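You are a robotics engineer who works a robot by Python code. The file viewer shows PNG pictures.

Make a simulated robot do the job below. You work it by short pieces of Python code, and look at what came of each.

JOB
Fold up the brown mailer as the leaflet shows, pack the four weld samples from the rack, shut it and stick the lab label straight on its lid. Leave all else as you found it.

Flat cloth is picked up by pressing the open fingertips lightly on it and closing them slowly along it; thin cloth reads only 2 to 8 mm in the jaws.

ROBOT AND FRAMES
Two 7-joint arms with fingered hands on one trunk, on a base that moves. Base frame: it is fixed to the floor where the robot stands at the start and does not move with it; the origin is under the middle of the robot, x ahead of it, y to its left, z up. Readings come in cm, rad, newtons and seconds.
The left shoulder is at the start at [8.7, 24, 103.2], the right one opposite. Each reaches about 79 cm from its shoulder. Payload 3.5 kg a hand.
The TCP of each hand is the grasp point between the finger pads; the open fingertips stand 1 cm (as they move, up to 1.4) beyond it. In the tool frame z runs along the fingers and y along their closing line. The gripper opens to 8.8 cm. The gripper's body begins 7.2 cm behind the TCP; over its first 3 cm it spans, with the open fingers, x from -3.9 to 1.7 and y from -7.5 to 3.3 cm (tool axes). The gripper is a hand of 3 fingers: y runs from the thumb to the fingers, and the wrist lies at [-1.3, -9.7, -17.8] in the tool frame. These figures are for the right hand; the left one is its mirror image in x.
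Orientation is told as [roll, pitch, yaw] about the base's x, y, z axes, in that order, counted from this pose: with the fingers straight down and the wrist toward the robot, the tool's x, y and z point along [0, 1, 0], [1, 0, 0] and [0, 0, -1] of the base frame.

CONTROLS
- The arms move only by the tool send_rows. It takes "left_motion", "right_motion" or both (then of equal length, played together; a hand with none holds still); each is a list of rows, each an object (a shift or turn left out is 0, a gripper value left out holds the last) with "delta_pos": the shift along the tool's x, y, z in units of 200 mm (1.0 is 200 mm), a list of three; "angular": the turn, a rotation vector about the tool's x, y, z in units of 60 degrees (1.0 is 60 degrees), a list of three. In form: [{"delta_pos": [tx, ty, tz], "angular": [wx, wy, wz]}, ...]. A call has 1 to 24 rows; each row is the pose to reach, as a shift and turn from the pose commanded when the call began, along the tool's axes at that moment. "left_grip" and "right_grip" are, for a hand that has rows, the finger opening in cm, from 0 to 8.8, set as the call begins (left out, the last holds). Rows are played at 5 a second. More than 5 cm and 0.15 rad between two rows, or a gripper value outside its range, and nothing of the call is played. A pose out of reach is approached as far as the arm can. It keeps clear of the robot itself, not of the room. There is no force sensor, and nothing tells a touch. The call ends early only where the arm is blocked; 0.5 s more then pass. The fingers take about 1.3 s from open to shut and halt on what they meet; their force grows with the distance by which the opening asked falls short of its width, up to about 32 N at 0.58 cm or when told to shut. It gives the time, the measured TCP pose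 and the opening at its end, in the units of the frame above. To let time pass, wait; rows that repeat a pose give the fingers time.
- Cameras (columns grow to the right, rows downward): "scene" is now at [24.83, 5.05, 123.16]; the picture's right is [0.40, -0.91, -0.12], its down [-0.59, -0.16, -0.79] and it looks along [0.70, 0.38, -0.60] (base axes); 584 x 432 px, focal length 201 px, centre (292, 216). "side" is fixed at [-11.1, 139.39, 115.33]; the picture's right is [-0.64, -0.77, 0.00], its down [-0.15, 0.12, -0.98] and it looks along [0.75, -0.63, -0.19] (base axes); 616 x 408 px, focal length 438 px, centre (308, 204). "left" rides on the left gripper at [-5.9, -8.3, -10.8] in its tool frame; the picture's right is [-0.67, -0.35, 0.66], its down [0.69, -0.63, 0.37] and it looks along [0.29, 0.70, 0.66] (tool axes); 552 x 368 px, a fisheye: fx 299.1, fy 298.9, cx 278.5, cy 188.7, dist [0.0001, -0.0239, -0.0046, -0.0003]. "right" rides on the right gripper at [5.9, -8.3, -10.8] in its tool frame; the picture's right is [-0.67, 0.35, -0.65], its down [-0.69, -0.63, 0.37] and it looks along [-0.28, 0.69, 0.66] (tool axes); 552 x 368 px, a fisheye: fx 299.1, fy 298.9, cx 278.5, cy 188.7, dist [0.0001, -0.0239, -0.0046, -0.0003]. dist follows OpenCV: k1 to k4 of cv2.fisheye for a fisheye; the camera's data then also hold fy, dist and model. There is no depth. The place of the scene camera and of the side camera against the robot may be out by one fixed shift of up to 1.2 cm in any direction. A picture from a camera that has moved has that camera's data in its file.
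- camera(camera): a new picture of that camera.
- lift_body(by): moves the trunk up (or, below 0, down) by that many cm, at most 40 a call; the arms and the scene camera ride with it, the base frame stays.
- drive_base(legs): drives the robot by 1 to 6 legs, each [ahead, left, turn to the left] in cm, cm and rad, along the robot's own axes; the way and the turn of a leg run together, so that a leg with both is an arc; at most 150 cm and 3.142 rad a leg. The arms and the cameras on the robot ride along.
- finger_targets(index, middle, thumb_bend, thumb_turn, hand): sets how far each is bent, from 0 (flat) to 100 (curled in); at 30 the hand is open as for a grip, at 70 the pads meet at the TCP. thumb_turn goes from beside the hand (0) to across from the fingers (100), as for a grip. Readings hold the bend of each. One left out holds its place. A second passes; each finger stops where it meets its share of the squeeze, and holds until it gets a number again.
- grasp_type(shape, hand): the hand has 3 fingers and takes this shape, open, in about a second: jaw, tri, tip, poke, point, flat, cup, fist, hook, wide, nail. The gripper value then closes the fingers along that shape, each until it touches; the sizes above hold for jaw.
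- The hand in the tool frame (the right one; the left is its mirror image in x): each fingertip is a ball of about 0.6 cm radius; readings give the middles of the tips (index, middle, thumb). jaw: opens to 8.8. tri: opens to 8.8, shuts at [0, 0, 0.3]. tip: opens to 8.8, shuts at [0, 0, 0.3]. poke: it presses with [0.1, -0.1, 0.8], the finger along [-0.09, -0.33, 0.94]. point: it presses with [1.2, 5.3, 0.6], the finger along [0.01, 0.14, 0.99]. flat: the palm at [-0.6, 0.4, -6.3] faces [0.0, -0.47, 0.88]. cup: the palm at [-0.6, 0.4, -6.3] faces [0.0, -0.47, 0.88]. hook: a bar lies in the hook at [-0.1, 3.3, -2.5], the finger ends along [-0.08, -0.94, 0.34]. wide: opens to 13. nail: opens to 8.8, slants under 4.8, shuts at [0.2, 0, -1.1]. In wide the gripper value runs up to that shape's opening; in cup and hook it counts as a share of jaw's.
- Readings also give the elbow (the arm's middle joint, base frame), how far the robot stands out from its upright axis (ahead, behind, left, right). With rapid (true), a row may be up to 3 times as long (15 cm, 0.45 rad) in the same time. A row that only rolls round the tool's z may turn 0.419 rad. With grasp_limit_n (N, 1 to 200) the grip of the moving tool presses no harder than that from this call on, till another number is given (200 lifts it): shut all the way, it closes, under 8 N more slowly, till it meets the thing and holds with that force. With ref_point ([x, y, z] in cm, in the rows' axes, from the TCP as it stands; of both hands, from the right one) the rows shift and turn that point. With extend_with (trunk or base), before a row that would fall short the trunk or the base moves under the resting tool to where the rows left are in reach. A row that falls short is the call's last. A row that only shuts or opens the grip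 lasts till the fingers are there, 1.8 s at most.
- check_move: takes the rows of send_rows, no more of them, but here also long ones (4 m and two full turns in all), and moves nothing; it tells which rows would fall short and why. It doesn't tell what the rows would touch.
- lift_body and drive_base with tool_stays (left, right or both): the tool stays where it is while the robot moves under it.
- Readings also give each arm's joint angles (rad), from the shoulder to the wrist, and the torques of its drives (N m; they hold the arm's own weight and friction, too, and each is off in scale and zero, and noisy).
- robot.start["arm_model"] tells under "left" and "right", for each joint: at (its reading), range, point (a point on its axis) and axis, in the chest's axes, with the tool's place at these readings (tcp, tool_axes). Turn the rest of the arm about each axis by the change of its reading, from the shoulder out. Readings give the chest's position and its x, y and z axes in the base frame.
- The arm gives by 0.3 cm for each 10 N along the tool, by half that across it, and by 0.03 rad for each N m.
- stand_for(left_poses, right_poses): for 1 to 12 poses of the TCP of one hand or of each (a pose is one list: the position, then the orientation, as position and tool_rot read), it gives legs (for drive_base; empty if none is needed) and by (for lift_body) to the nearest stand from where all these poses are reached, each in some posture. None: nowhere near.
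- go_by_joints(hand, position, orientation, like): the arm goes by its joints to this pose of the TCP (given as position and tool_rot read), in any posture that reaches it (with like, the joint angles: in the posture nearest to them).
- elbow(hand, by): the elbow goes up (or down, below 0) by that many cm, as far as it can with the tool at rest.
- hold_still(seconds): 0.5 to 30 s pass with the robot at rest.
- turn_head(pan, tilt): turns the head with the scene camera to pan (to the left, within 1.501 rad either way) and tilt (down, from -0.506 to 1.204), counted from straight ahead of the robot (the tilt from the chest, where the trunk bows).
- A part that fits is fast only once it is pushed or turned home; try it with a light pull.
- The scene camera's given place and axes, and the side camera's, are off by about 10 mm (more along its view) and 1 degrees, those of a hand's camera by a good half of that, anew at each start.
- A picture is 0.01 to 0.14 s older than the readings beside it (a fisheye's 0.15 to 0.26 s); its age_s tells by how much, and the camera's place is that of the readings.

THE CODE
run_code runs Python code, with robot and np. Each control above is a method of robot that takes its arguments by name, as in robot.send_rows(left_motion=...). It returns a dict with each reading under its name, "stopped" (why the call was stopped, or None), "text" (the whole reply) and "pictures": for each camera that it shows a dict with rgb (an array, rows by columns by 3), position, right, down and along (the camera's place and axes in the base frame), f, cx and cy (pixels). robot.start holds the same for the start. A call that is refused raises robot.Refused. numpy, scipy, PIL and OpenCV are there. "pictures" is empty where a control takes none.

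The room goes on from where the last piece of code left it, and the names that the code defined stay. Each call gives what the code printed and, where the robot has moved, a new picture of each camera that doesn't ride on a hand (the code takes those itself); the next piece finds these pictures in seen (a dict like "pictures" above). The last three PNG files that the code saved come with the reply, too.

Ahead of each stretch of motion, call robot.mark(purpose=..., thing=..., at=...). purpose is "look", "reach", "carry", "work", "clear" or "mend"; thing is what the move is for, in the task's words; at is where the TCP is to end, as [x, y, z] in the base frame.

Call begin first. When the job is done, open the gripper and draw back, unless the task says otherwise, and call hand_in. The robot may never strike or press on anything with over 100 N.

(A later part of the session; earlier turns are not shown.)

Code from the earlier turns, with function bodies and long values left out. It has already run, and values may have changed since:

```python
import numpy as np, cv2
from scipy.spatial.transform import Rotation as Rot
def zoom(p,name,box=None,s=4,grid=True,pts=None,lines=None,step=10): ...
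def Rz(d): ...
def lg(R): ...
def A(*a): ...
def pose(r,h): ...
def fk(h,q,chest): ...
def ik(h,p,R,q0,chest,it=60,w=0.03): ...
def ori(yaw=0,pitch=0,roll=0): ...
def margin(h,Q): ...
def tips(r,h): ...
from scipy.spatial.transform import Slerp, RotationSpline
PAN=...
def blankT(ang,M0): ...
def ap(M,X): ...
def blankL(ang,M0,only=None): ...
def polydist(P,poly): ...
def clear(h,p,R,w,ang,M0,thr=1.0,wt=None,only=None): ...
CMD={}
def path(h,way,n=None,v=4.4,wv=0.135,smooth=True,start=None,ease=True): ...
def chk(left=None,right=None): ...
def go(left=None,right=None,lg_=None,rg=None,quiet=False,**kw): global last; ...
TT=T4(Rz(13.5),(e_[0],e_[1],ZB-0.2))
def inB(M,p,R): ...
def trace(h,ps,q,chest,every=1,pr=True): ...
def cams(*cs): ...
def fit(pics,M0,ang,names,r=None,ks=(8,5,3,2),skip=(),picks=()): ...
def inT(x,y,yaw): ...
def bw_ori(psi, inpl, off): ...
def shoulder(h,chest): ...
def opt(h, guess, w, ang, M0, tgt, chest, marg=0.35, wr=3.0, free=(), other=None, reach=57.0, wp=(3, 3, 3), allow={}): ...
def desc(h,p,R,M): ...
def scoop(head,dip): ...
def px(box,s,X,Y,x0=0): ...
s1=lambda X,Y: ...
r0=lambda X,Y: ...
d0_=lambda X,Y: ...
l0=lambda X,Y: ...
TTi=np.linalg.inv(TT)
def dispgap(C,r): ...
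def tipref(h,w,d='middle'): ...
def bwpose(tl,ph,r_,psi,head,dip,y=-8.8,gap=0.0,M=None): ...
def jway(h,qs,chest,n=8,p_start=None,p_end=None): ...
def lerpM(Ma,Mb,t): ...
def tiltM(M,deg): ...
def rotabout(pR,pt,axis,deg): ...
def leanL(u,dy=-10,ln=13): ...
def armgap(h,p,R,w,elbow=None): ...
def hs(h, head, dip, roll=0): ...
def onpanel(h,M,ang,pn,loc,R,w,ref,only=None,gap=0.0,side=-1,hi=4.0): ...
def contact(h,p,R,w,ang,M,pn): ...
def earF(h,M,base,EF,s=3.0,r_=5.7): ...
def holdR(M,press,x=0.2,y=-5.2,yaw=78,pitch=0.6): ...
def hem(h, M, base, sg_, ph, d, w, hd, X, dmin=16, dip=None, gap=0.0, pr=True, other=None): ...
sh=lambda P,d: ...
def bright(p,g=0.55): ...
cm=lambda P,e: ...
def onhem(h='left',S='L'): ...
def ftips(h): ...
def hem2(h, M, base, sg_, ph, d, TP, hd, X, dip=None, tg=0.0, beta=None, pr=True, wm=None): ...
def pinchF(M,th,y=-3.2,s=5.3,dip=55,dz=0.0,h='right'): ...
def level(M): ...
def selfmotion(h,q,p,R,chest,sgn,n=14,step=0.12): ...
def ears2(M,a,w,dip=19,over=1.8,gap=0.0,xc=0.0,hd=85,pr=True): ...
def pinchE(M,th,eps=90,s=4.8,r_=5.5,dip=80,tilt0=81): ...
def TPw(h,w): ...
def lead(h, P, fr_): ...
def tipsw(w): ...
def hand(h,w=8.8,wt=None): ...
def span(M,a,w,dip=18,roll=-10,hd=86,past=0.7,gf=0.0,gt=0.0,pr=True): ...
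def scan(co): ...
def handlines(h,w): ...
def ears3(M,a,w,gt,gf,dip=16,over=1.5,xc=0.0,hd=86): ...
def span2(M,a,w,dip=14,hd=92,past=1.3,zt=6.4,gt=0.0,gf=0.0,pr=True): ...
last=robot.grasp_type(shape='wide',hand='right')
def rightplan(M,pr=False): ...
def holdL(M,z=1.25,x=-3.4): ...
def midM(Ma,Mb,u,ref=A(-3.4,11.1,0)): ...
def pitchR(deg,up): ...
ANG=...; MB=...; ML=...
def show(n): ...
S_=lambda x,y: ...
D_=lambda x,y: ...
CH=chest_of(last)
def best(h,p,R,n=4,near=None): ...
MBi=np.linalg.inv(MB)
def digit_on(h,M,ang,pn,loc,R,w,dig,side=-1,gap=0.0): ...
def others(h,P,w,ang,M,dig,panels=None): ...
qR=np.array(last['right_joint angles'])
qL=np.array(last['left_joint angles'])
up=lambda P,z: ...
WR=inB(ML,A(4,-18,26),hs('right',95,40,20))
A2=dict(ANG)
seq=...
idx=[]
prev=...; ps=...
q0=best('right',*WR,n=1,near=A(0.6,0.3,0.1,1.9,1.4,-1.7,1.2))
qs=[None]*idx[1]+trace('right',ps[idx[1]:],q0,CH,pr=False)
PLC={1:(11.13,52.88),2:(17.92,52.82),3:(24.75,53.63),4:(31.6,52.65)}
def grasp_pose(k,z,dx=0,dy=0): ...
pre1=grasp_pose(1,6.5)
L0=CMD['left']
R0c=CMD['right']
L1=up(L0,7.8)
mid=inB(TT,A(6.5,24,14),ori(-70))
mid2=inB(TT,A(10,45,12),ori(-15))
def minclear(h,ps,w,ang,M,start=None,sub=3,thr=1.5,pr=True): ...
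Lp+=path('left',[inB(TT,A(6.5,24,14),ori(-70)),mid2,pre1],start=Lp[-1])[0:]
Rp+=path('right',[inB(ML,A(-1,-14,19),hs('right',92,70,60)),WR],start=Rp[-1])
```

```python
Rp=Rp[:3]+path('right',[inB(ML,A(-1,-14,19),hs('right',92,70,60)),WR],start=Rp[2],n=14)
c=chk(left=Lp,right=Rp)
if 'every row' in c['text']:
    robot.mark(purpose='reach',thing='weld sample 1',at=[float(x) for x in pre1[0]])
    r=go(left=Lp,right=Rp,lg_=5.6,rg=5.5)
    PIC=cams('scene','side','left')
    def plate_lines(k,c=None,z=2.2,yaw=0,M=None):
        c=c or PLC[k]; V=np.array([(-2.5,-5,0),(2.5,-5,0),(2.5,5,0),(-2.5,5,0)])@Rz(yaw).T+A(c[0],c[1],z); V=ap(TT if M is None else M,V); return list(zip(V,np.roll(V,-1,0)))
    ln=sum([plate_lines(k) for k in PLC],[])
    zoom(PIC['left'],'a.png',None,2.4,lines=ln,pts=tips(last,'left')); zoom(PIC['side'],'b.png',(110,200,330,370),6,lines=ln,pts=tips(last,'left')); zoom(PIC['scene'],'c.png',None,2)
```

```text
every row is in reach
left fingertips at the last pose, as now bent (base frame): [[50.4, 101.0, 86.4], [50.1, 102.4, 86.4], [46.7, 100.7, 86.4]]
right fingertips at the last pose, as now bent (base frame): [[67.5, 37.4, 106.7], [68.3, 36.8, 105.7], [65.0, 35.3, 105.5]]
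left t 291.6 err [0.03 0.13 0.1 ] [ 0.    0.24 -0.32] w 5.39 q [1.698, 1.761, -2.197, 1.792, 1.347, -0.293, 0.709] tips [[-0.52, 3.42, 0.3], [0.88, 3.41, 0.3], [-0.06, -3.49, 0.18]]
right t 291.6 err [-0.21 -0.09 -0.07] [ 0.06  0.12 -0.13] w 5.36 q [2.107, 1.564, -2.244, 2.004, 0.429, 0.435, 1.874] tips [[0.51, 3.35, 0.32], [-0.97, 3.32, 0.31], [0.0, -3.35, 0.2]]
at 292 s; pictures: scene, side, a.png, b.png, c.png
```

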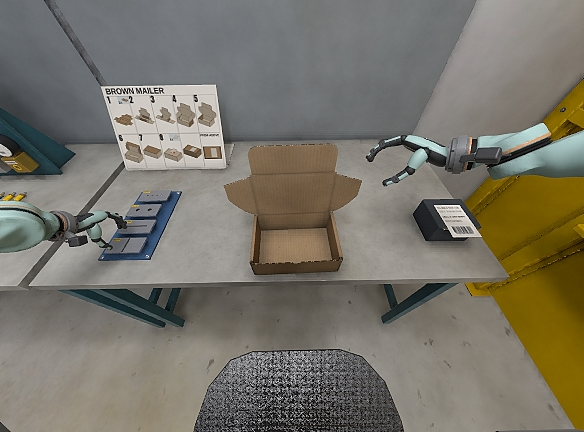

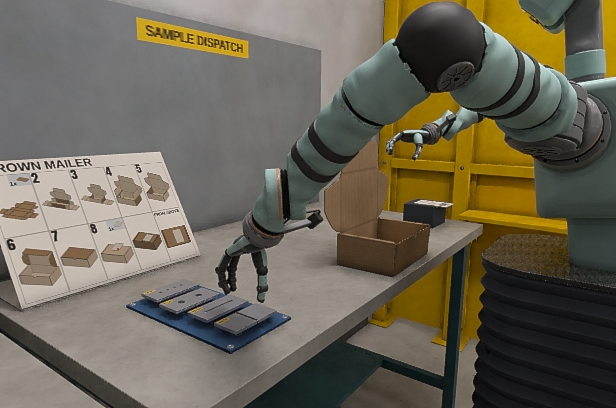

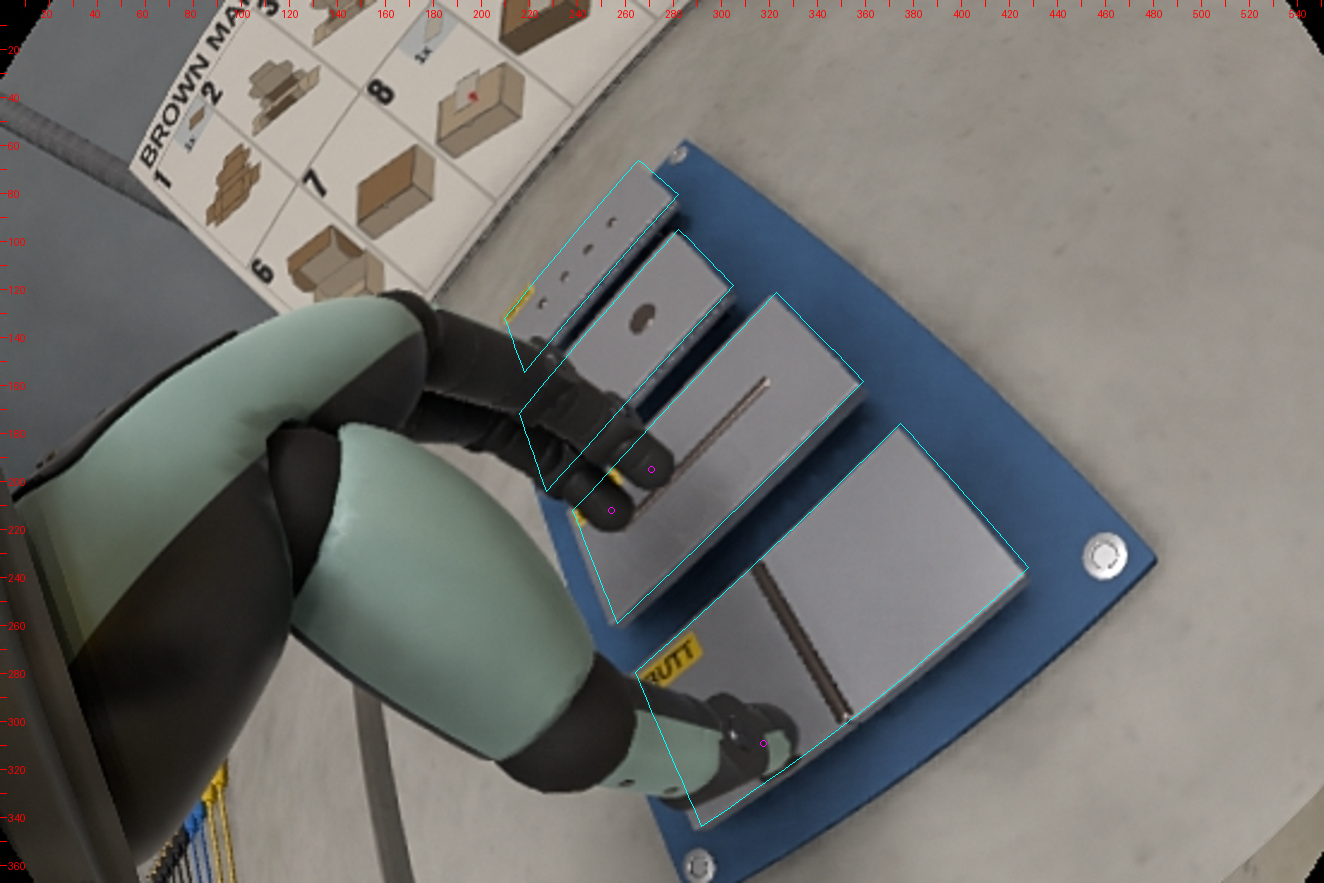

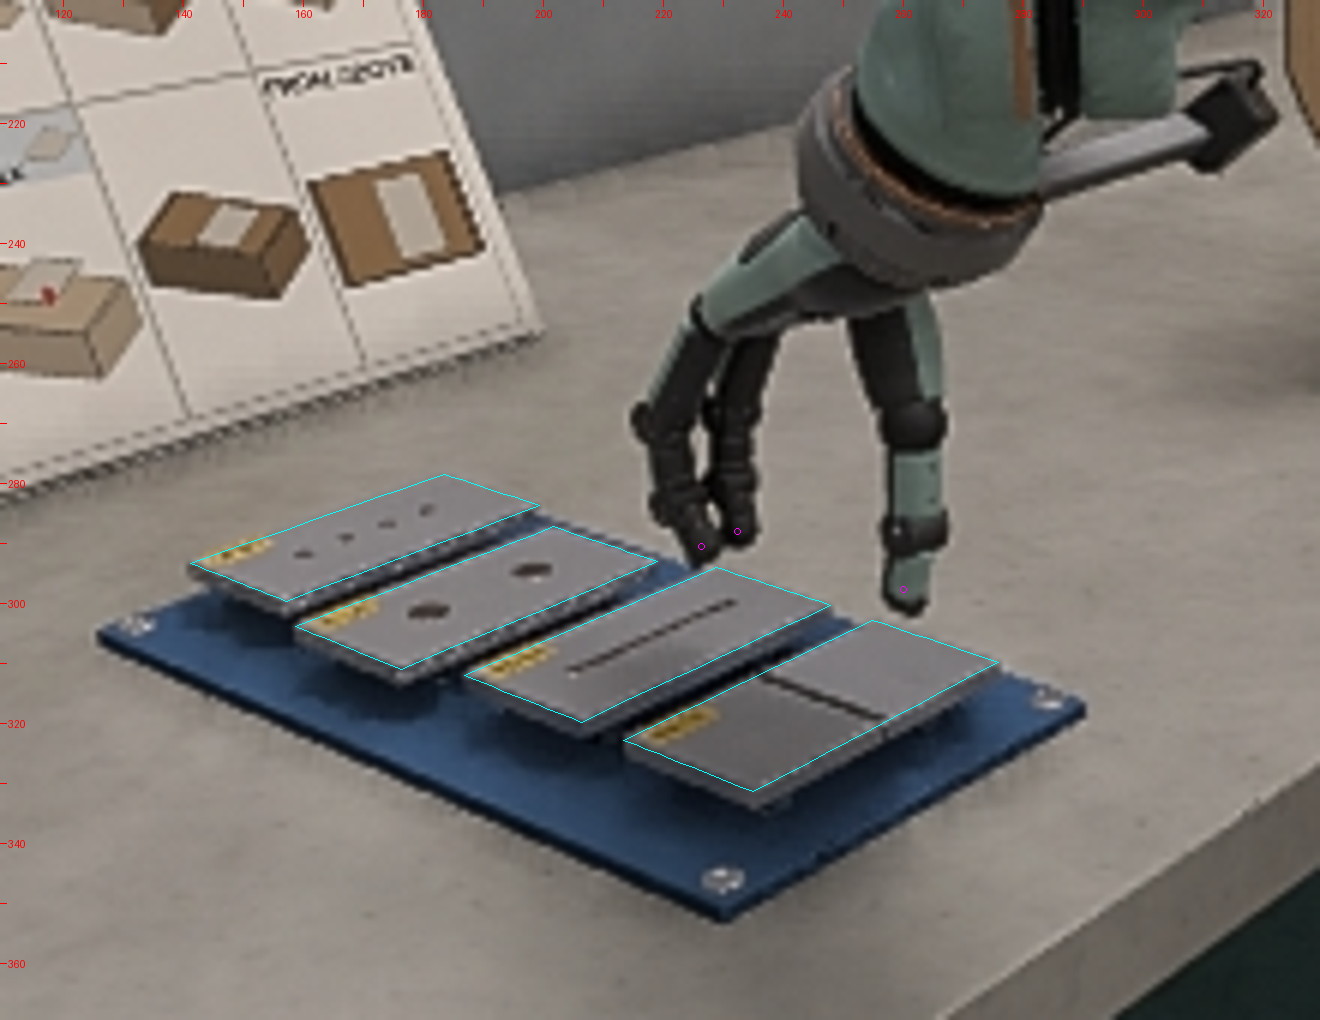

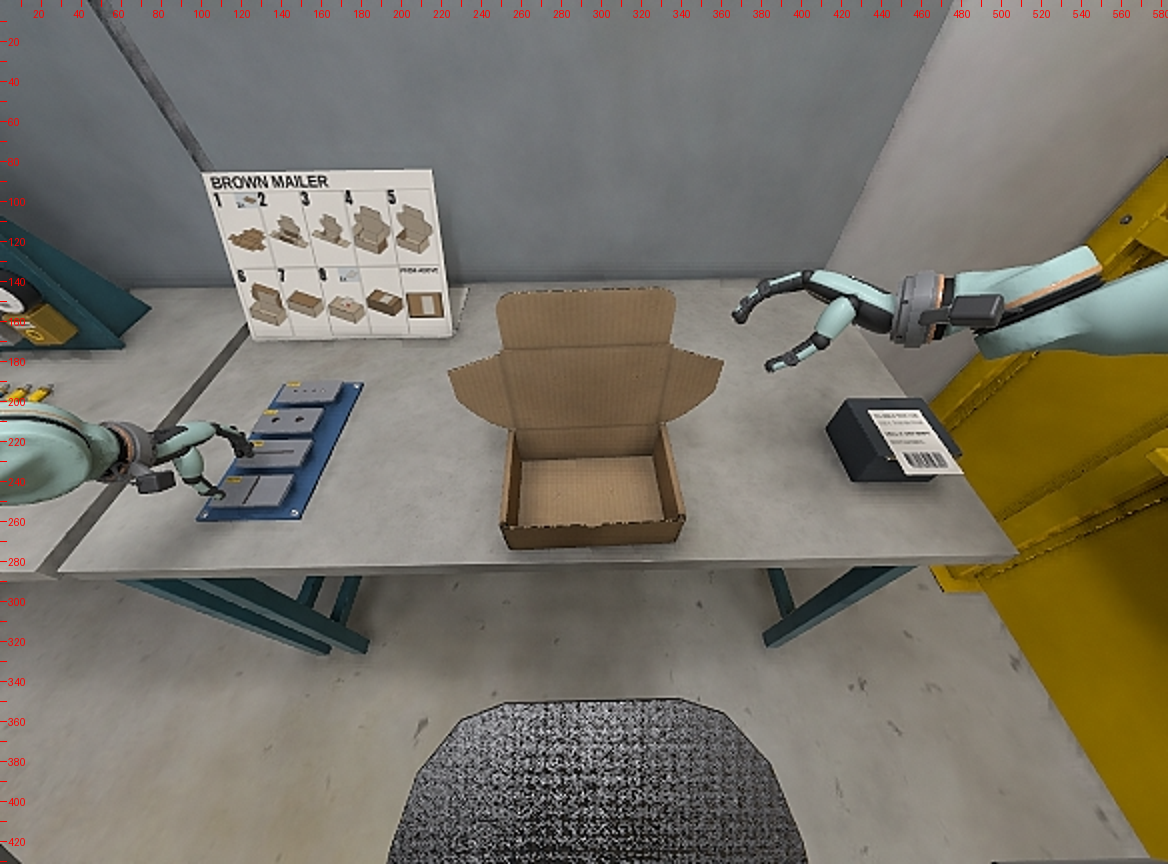

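```python
eL=A(0.03,0.13,0.1)
G1=cm(grasp_pose(1,2.05),eL)
robot.mark(purpose='reach',thing='weld sample 1',at=[float(x) for x in G1[0]])
r=go(left=[up(G1,2.6),up(G1,0.8),G1])
print(ap(TTi,tips(last,'left')).round(2))
PIC=cams('side','left'); zoom(PIC['left'],'a.png',None,2.4,lines=ln,pts=tips(last,'left')); zoom(PIC['side'],'b.png',(170,250,310,360),9)
```

```text
left t 292.6 err [-0.05  0.1   0.35] [ 0.18 -0.02  0.25] w 5.33 q [1.443, 1.679, -2.042, 1.742, 0.937, -0.218, 1.089] tips [[-0.52, 3.42, 0.3], [0.93, 3.24, 0.29], [-0.06, -3.49, 0.18]]
[[14.47 52.37  2.  ]
 [14.28 53.81  2.02]
 [ 7.56 52.8   2.12]]
at 293 s; pictures: scene, side, a.png, b.png
```

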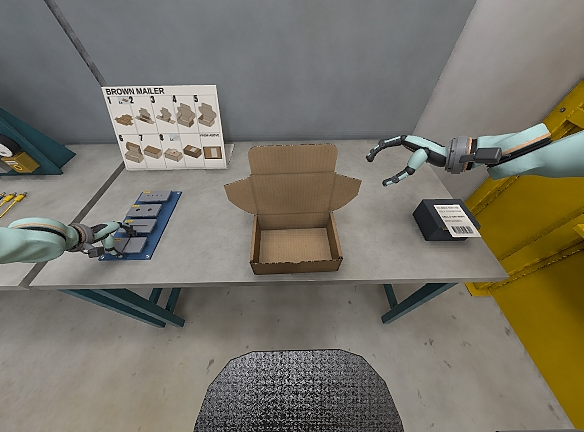

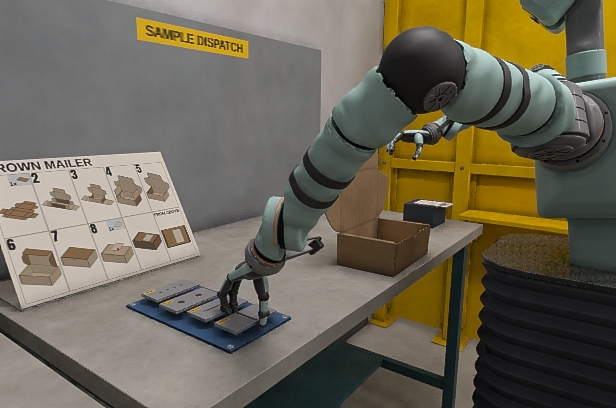

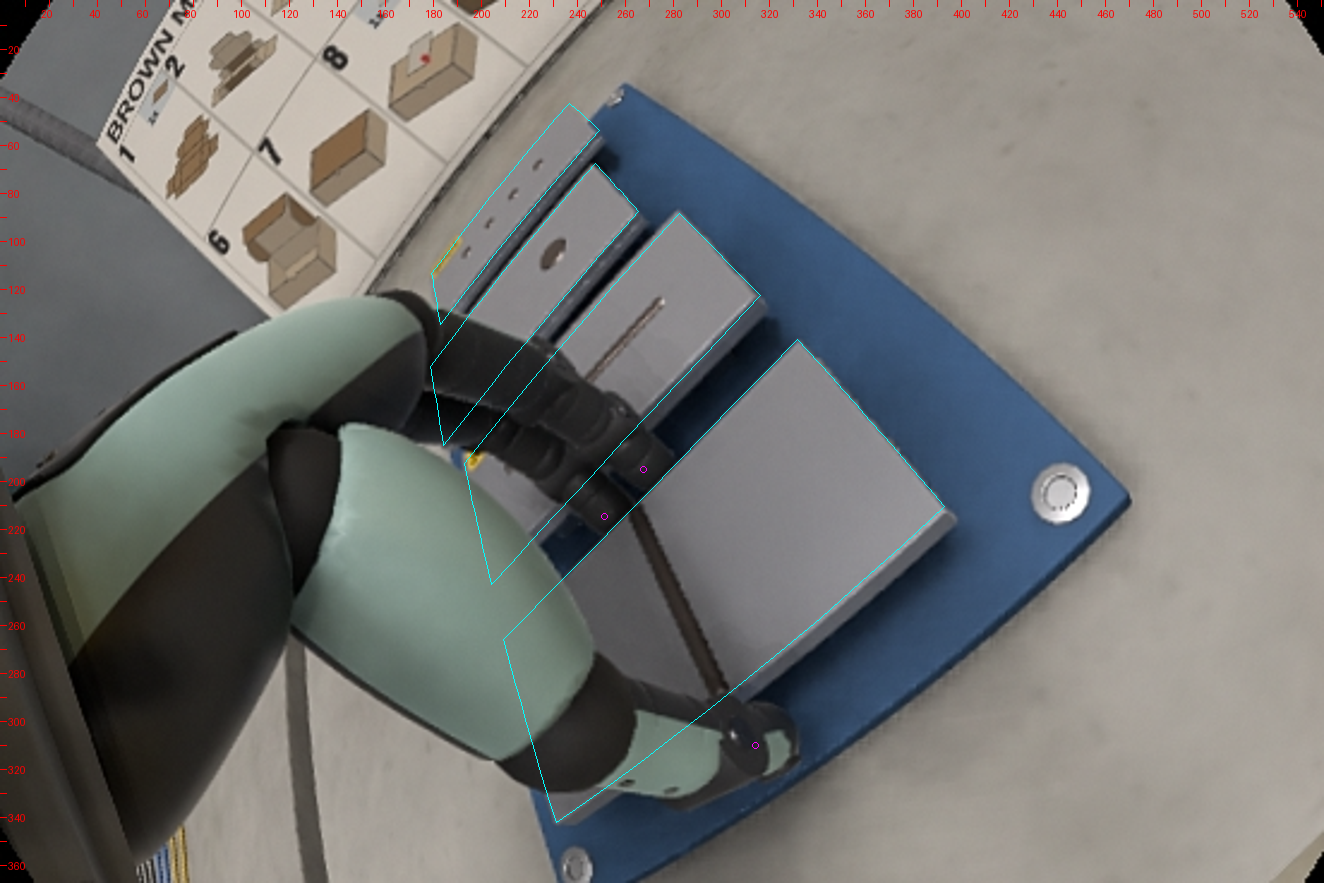

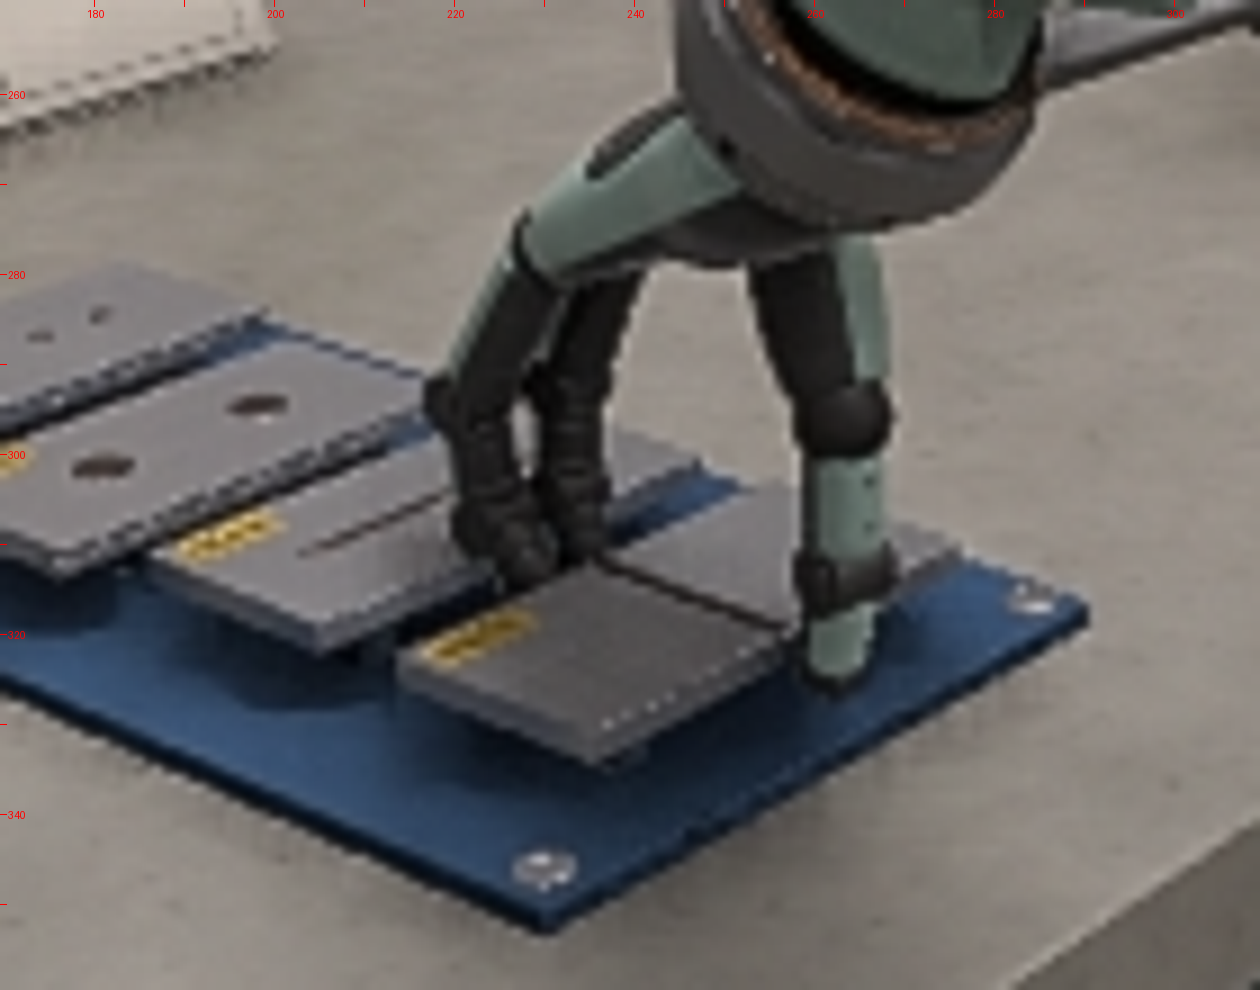

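```python
r=go(left=[G1],lg_=4.0,grasp_limit_n=14)
print(ap(TTi,tips(last,'left')).round(2),ftips('left'))
PIC=cams('side','left'); zoom(PIC['left'],'a.png',None,2.4,lines=ln,pts=tips(last,'left')); zoom(PIC['side'],'b.png',(170,250,310,360),9)
```

```text
left t 293.6 err [ 0.01 -0.04  0.19] [0.02 0.42 0.14] w 4.46 q [1.443, 1.677, -2.044, 1.744, 0.939, -0.222, 1.089] tips [[-0.6, 2.81, 0.29], [0.91, 2.86, 0.3], [-0.01, -2.85, 0.32]]
[[13.88 52.13  1.83]
 [13.93 53.64  1.82]
 [ 8.22 52.7   1.84]] [[-0.51  2.92  0.2 ]
 [ 0.93  2.96  0.2 ]
 [ 0.05 -2.81  0.2 ]]
at 294 s; pictures: scene, side, a.png, b.png
```

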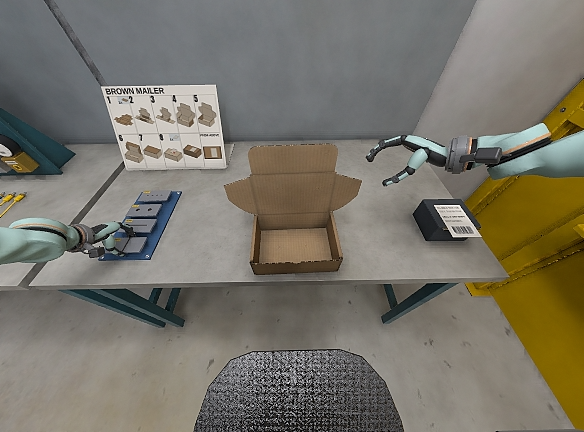

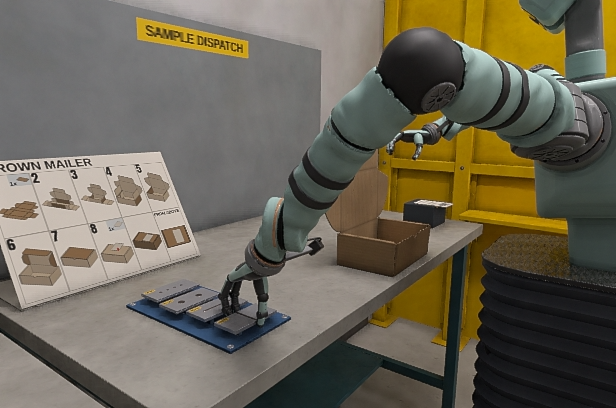

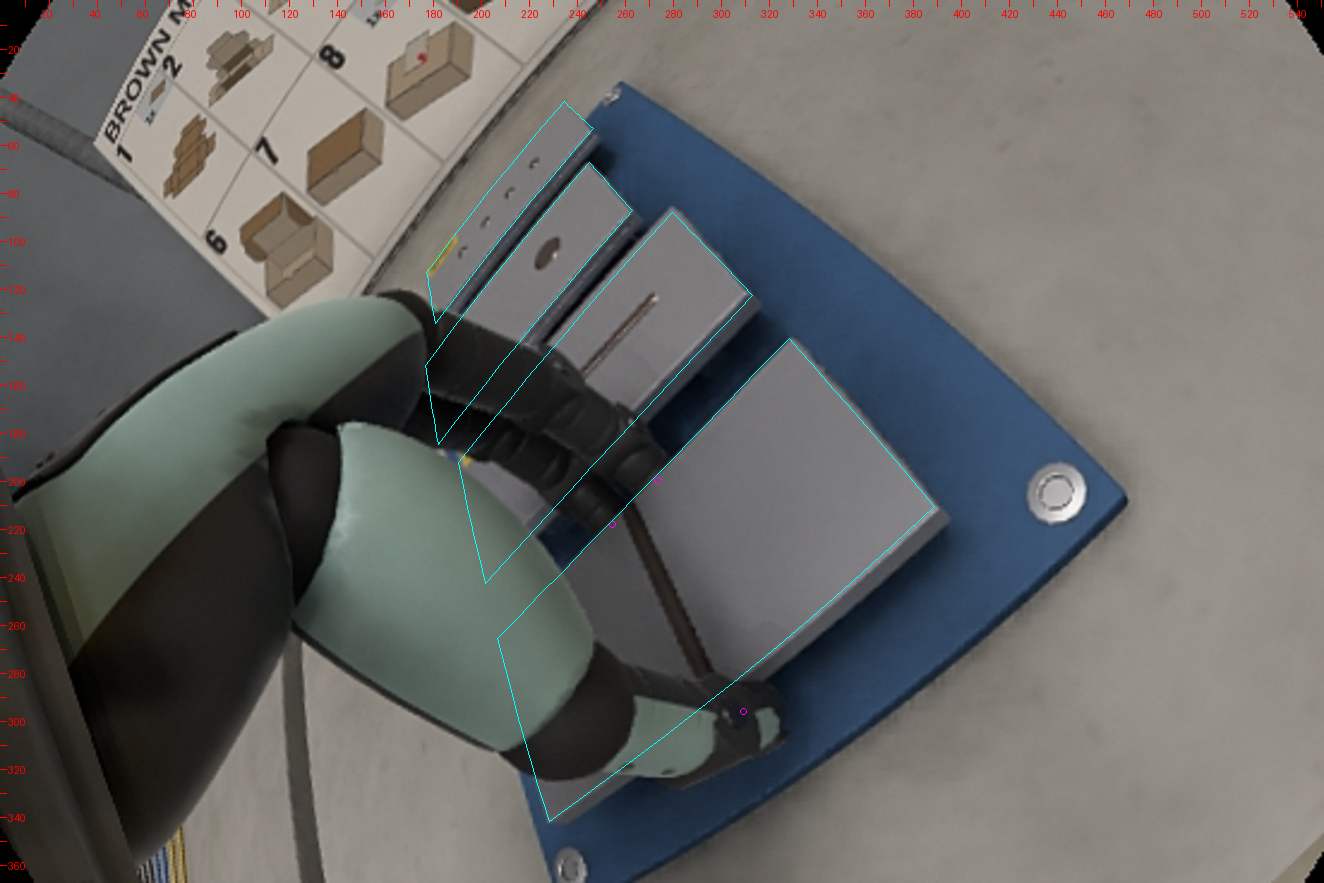

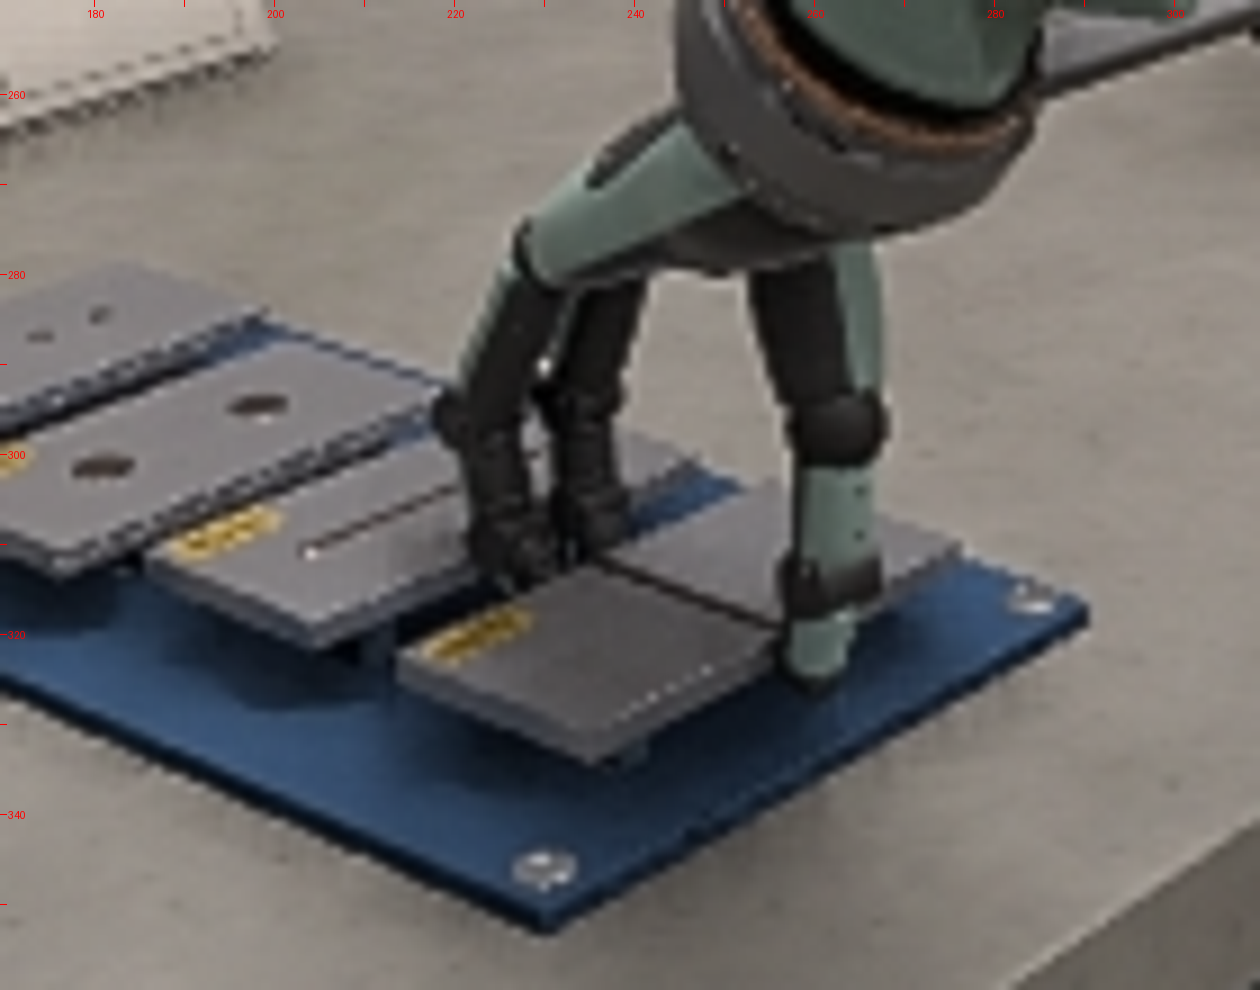

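```python
PIC=cams('scene','side')
MBn,ANGn=fit(PIC,MB,ANG,['x','y','yaw','front','back','lid','flap','dL','dR'],ks=(3,2,1.5))
robot.mark(purpose='carry',thing='weld sample 1',at=[float(x) for x in ap(MB,A(1.5,0,1))])
r=go(left=[up(G1,0.5),up(G1,1.8),(G1[0]+TT[:3,:3]@A(-0.3,-1,4),G1[1])])
PIC=cams('scene','side','left')
def held_lines(dz=0.07,c=(0,0)):
    p,R=pose(last,'left'); V=np.array([(-5,-2.5,0),(5,-2.5,0),(5,2.5,0),(-5,2.5,0)])+A(c[0],c[1],-dz); V=p+V@R.T; return list(zip(V,np.roll(V,-1,0)))
zoom(PIC['left'],'a.png',None,2.4,lines=held_lines(0.07,(0.15,0.08))); zoom(PIC['side'],'b.png',(170,240,310,350),9)
zoom(PIC['scene'],'c.png',(210,130,380,290),6,lines=blankL(ANGn,MBn))
```

```text
in T [9.45 3.39 0.1 ] rpy [0.   0.   1.57] {'front': 87.5, 'back': 88.5, 'eBR': 90.0, 'eFR': 90.0, 'eBL': 89.0, 'eFL': 89.0, 'lid': 1.0, 'sL': 90.0, 'bL': 90.0, 'iL': 90.0, 'sR': 90.0, 'bR': 90.0, 'iR': 90.0, 'flap': -0.8, 'dL': -1.8, 'dR': 1.0} med 0.45
left t 295.1 err [0.07 0.06 0.21] [0.04 0.31 0.14] w 4.34 q [1.637, 1.763, -2.135, 1.84, 1.176, -0.323, 0.902] tips [[-0.6, 2.81, 0.29], [1.02, 2.76, 0.33], [-0.01, -2.85, 0.32]]
at 295 s; pictures: scene, side, a.png, b.png, c.png
```

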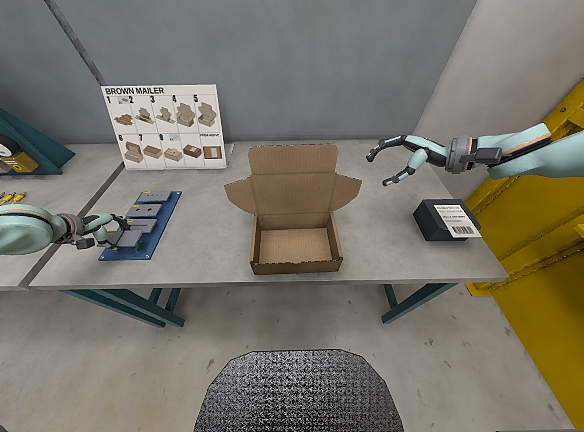

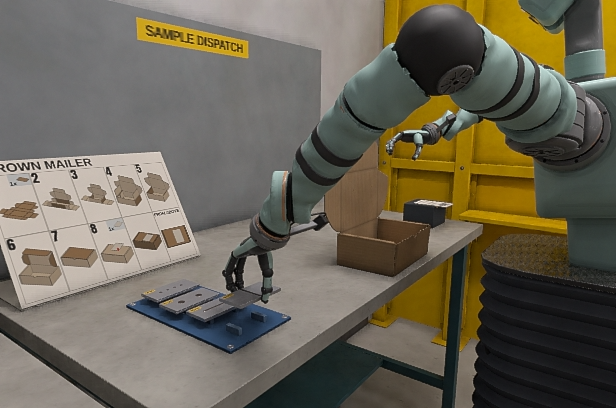

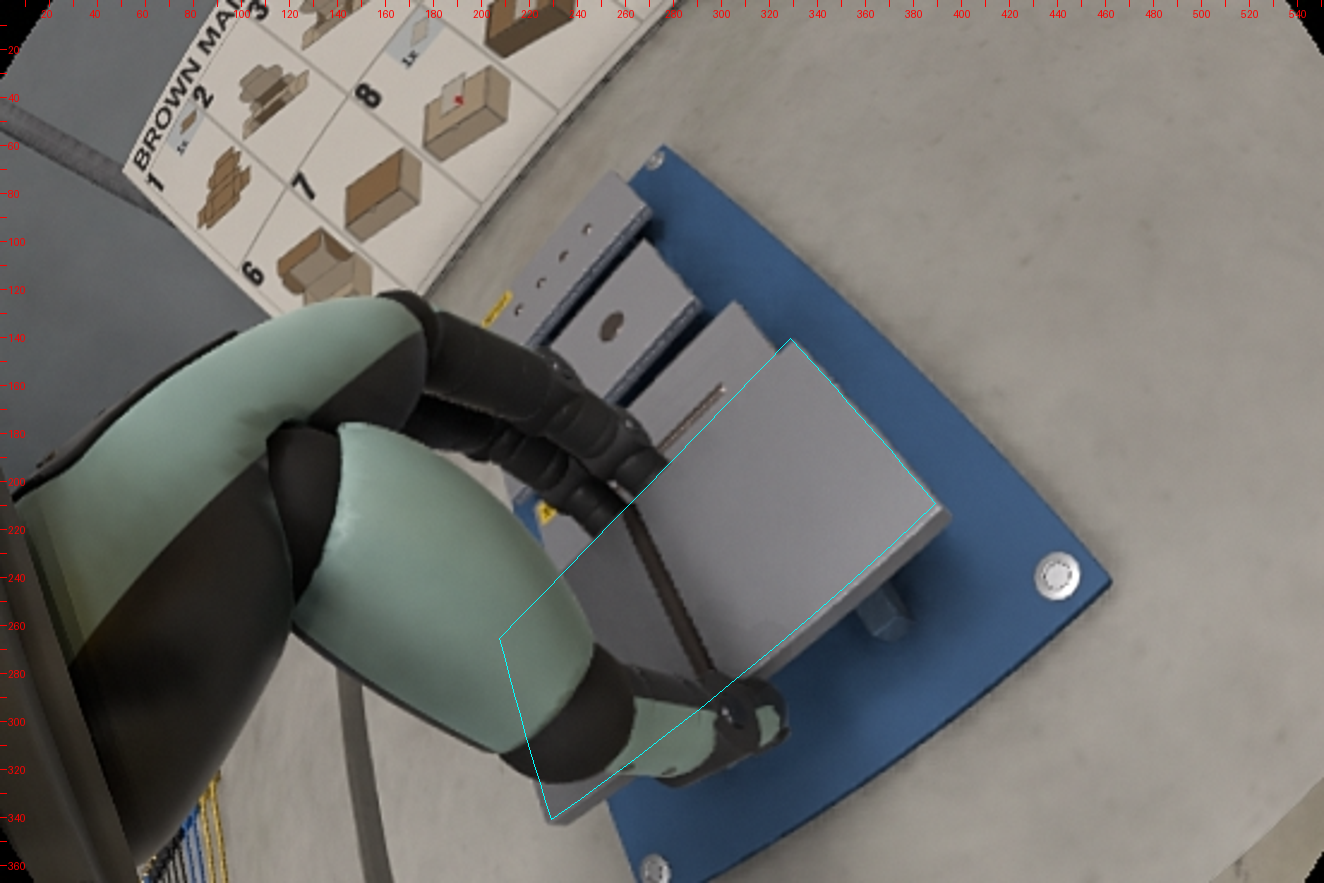

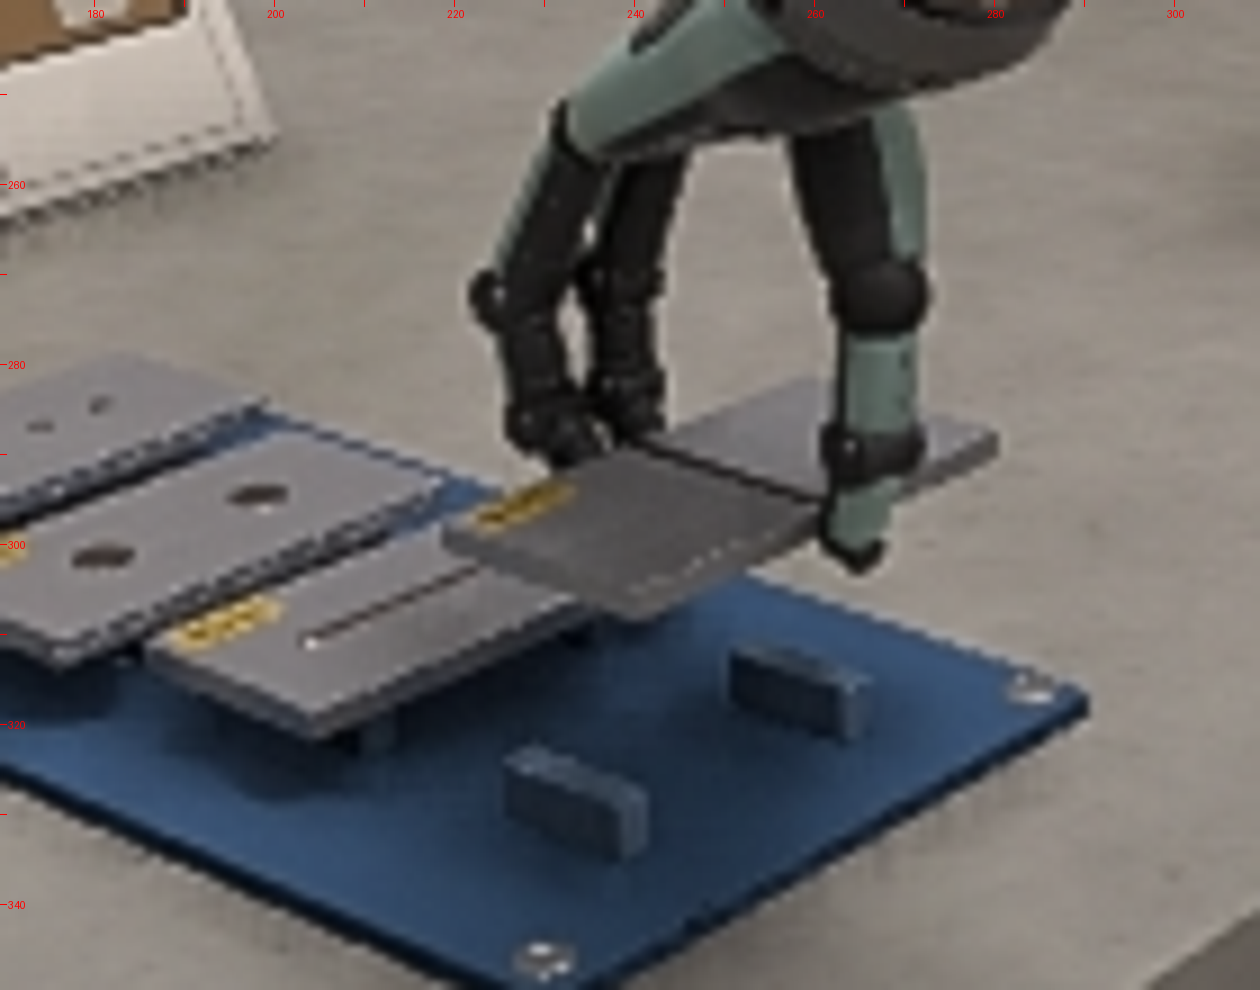

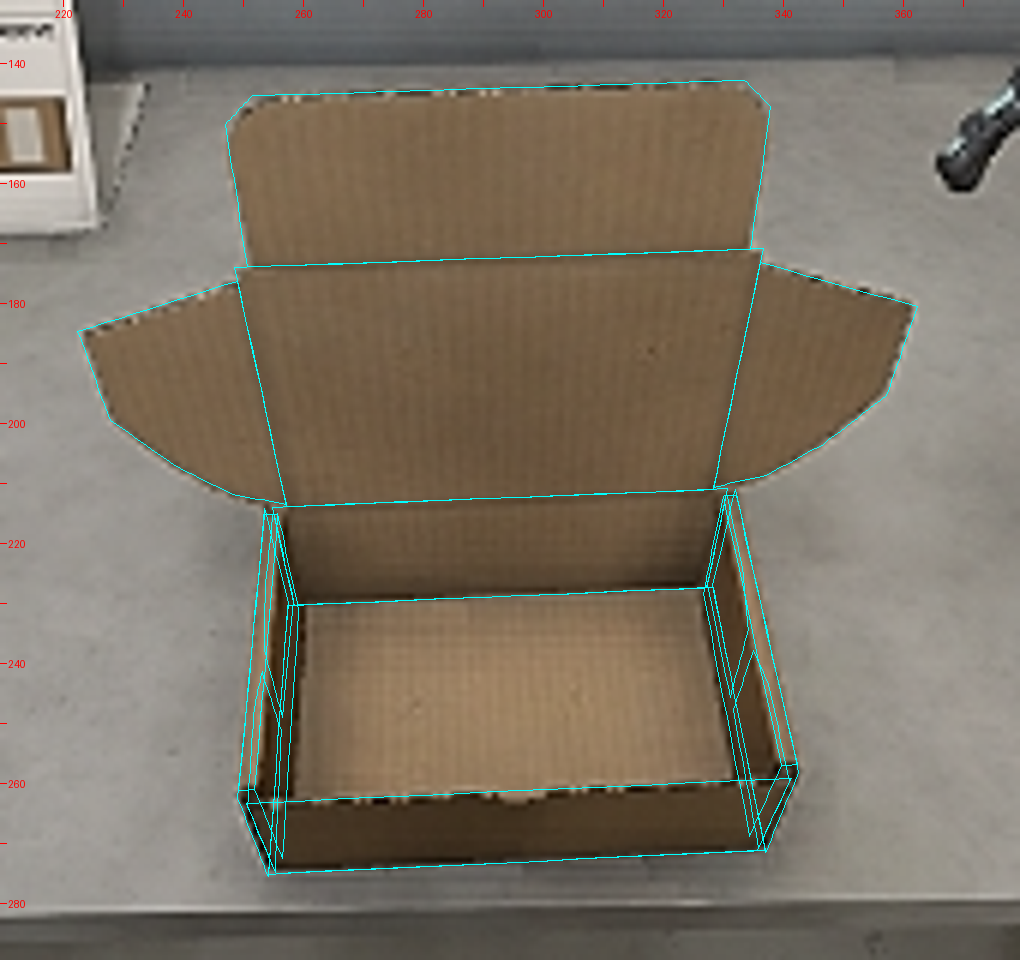

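```python
MB,ANG=MBn,ANGn; ML=level(MB); MBi=np.linalg.inv(MB)
PV=np.array([(x,y,0.55) for x in np.linspace(-5,5,7) for y in np.linspace(-2.5,2.5,4)])
def plateclear(ps,start=None,sub=3):
    out={}; prev=start or CMD['left']; Ts=blankT(ANG,MB)
    for i,P in enumerate(ps):
        for u in (np.arange(sub)+1)/sub:
            C=prev[0]+(P[0]-prev[0])*u+PV@P[1].T
            for k,(a,b,c,poly) in PAN.items():
                d=polydist(ap(np.linalg.inv(Ts[k]),C),poly).min()
                if d<2.5 and (k not in out or d<out[k][0]): out[k]=(round(float(d),2),i)
        prev=P
    print('plate',out)
def carry_path(z,start=None,pre=(),x=1.2):
    return path('left',list(pre)+[inB(TT,A(9.3,36,11.5),ori(0.5)),inB(TT,A(8.6,19,12.3),ori(1)),inB(ML,A(0,4,11.0),ori(0)),inB(ML,A(x-0.4,0.4,7.5),ori(0)),inB(ML,A(x,0,z+2),ori(0))],start=start,ease=True)[:]+[inB(ML,A(x,0,z+0.6),ori(0)),inB(ML,A(x,0,z),ori(0))]
Lp=carry_path(0.98); print(len(Lp),[ap(TTi,p).round(1).tolist() for p,R in Lp])
minclear('left',Lp,4.6,ANG,MB,thr=2.5); plateclear(Lp); c=chk(left=Lp)
qs=trace('left',Lp,np.array(last['left_joint angles']),CH,every=3)
```

```text
16 [[10.5, 49.9, 6.9], [10.1, 46.0, 8.7], [9.8, 42.0, 10.2], [9.4, 37.9, 11.3], [9.1, 33.7, 11.7], [8.9, 29.4, 12.0], [8.7, 25.2, 12.2], [8.6, 20.9, 12.3], [8.6, 16.6, 12.3], [8.8, 12.4, 11.9], [9.2, 8.2, 11.3], [9.9, 4.7, 9.2], [10.6, 3.5, 5.2], [10.7, 3.4, 3.1], [10.7, 3.4, 1.7], [10.7, 3.4, 1.1]]
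left 4.6 {'lid': (1.76, 'middle', 13), 'back': (1.59, 'middle', 15), 'base': (0.0, 'middle', 15), 'table': (0.2, 'middle', 15), 'front': (2.13, 'ring', 15)}
plate {'base': (0.33, 15)}
every row is in reach
left fingertips at the last pose, as now bent (base frame): [[62.5, 53.1, 80.9], [62.1, 54.6, 80.9], [56.8, 52.1, 80.9]]
    0 e 0.0 0.00 [ 1.45  1.8  -1.88  1.91  1.16 -0.42  0.97] m 0.60 elb [-22.  56.  42.] wr [ 1. 51. 25.]
    3 e 0.0 0.00 [ 1.31  1.75 -1.49  2.26  1.1  -0.91  1.47] m 0.25 elb [-20.  56.  41.] wr [-0. 39. 29.]
    6 e 0.0 0.00 [ 1.32  1.38 -1.32  2.39  1.21 -1.48  1.94] m 0.13 elb [-11.  52.  37.] wr [-1. 26. 30.]
    9 e 0.0 0.00 [ 1.45  0.9  -1.36  2.26  1.38 -1.88  2.33] m 0.26 elb [-1. 42. 33.] wr [-1. 13. 30.]
    12 e 0.0 0.00 [ 1.38  0.54 -1.41  1.93  1.23 -1.89  2.36] m 0.59 elb [ 1. 33. 27.] wr [ 1.  5. 23.]
    15 e 0.0 0.00 [ 1.16  0.47 -1.3   1.85  1.05 -1.92  2.23] m 0.66 elb [-1. 33. 21.] wr [ 1.  4. 19.]
at 295 s; pictures: scene, side
```

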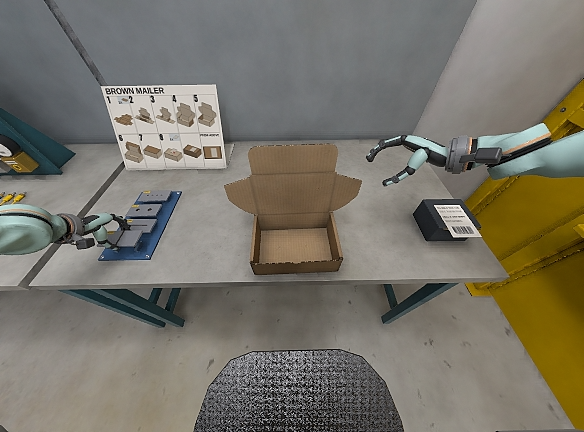

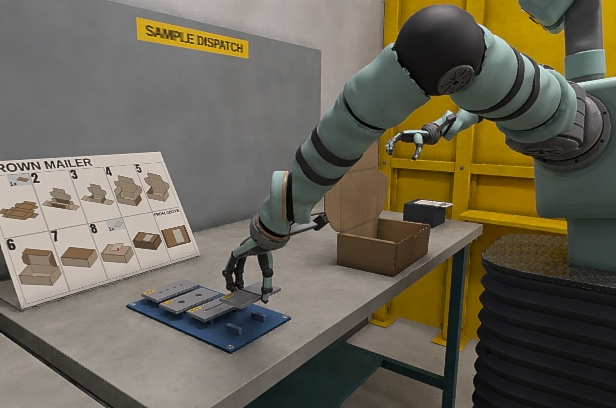

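```python
robot.mark(purpose='carry',thing='weld sample 1',at=[float(x) for x in Lp[-1][0]])
r=go(left=Lp)
print(ap(TTi,tips(last,'left')).round(2))
PIC=cams('scene','side','left')
zoom(PIC['left'],'a.png',None,2.4,lines=held_lines(0.07,(0.15,0.08))+blankL(ANG,MB)); zoom(PIC['scene'],'c.png',(210,130,380,290),6)
```

```text
left t 298.8 err [ 0.08 -0.12  0.09] [-0.01  0.06 -0.4 ] w 4.27 q [1.703, 0.466, -1.862, 1.857, 1.176, -1.478, 2.524] tips [[-0.49, 2.7, 0.31], [1.02, 2.76, 0.33], [0.13, -2.89, 0.18]]
[[13.41  2.85  0.86]
 [13.44  4.36  0.84]
 [ 7.81  3.35  0.99]]
at 299 s; pictures: scene, side, a.png, c.png
```

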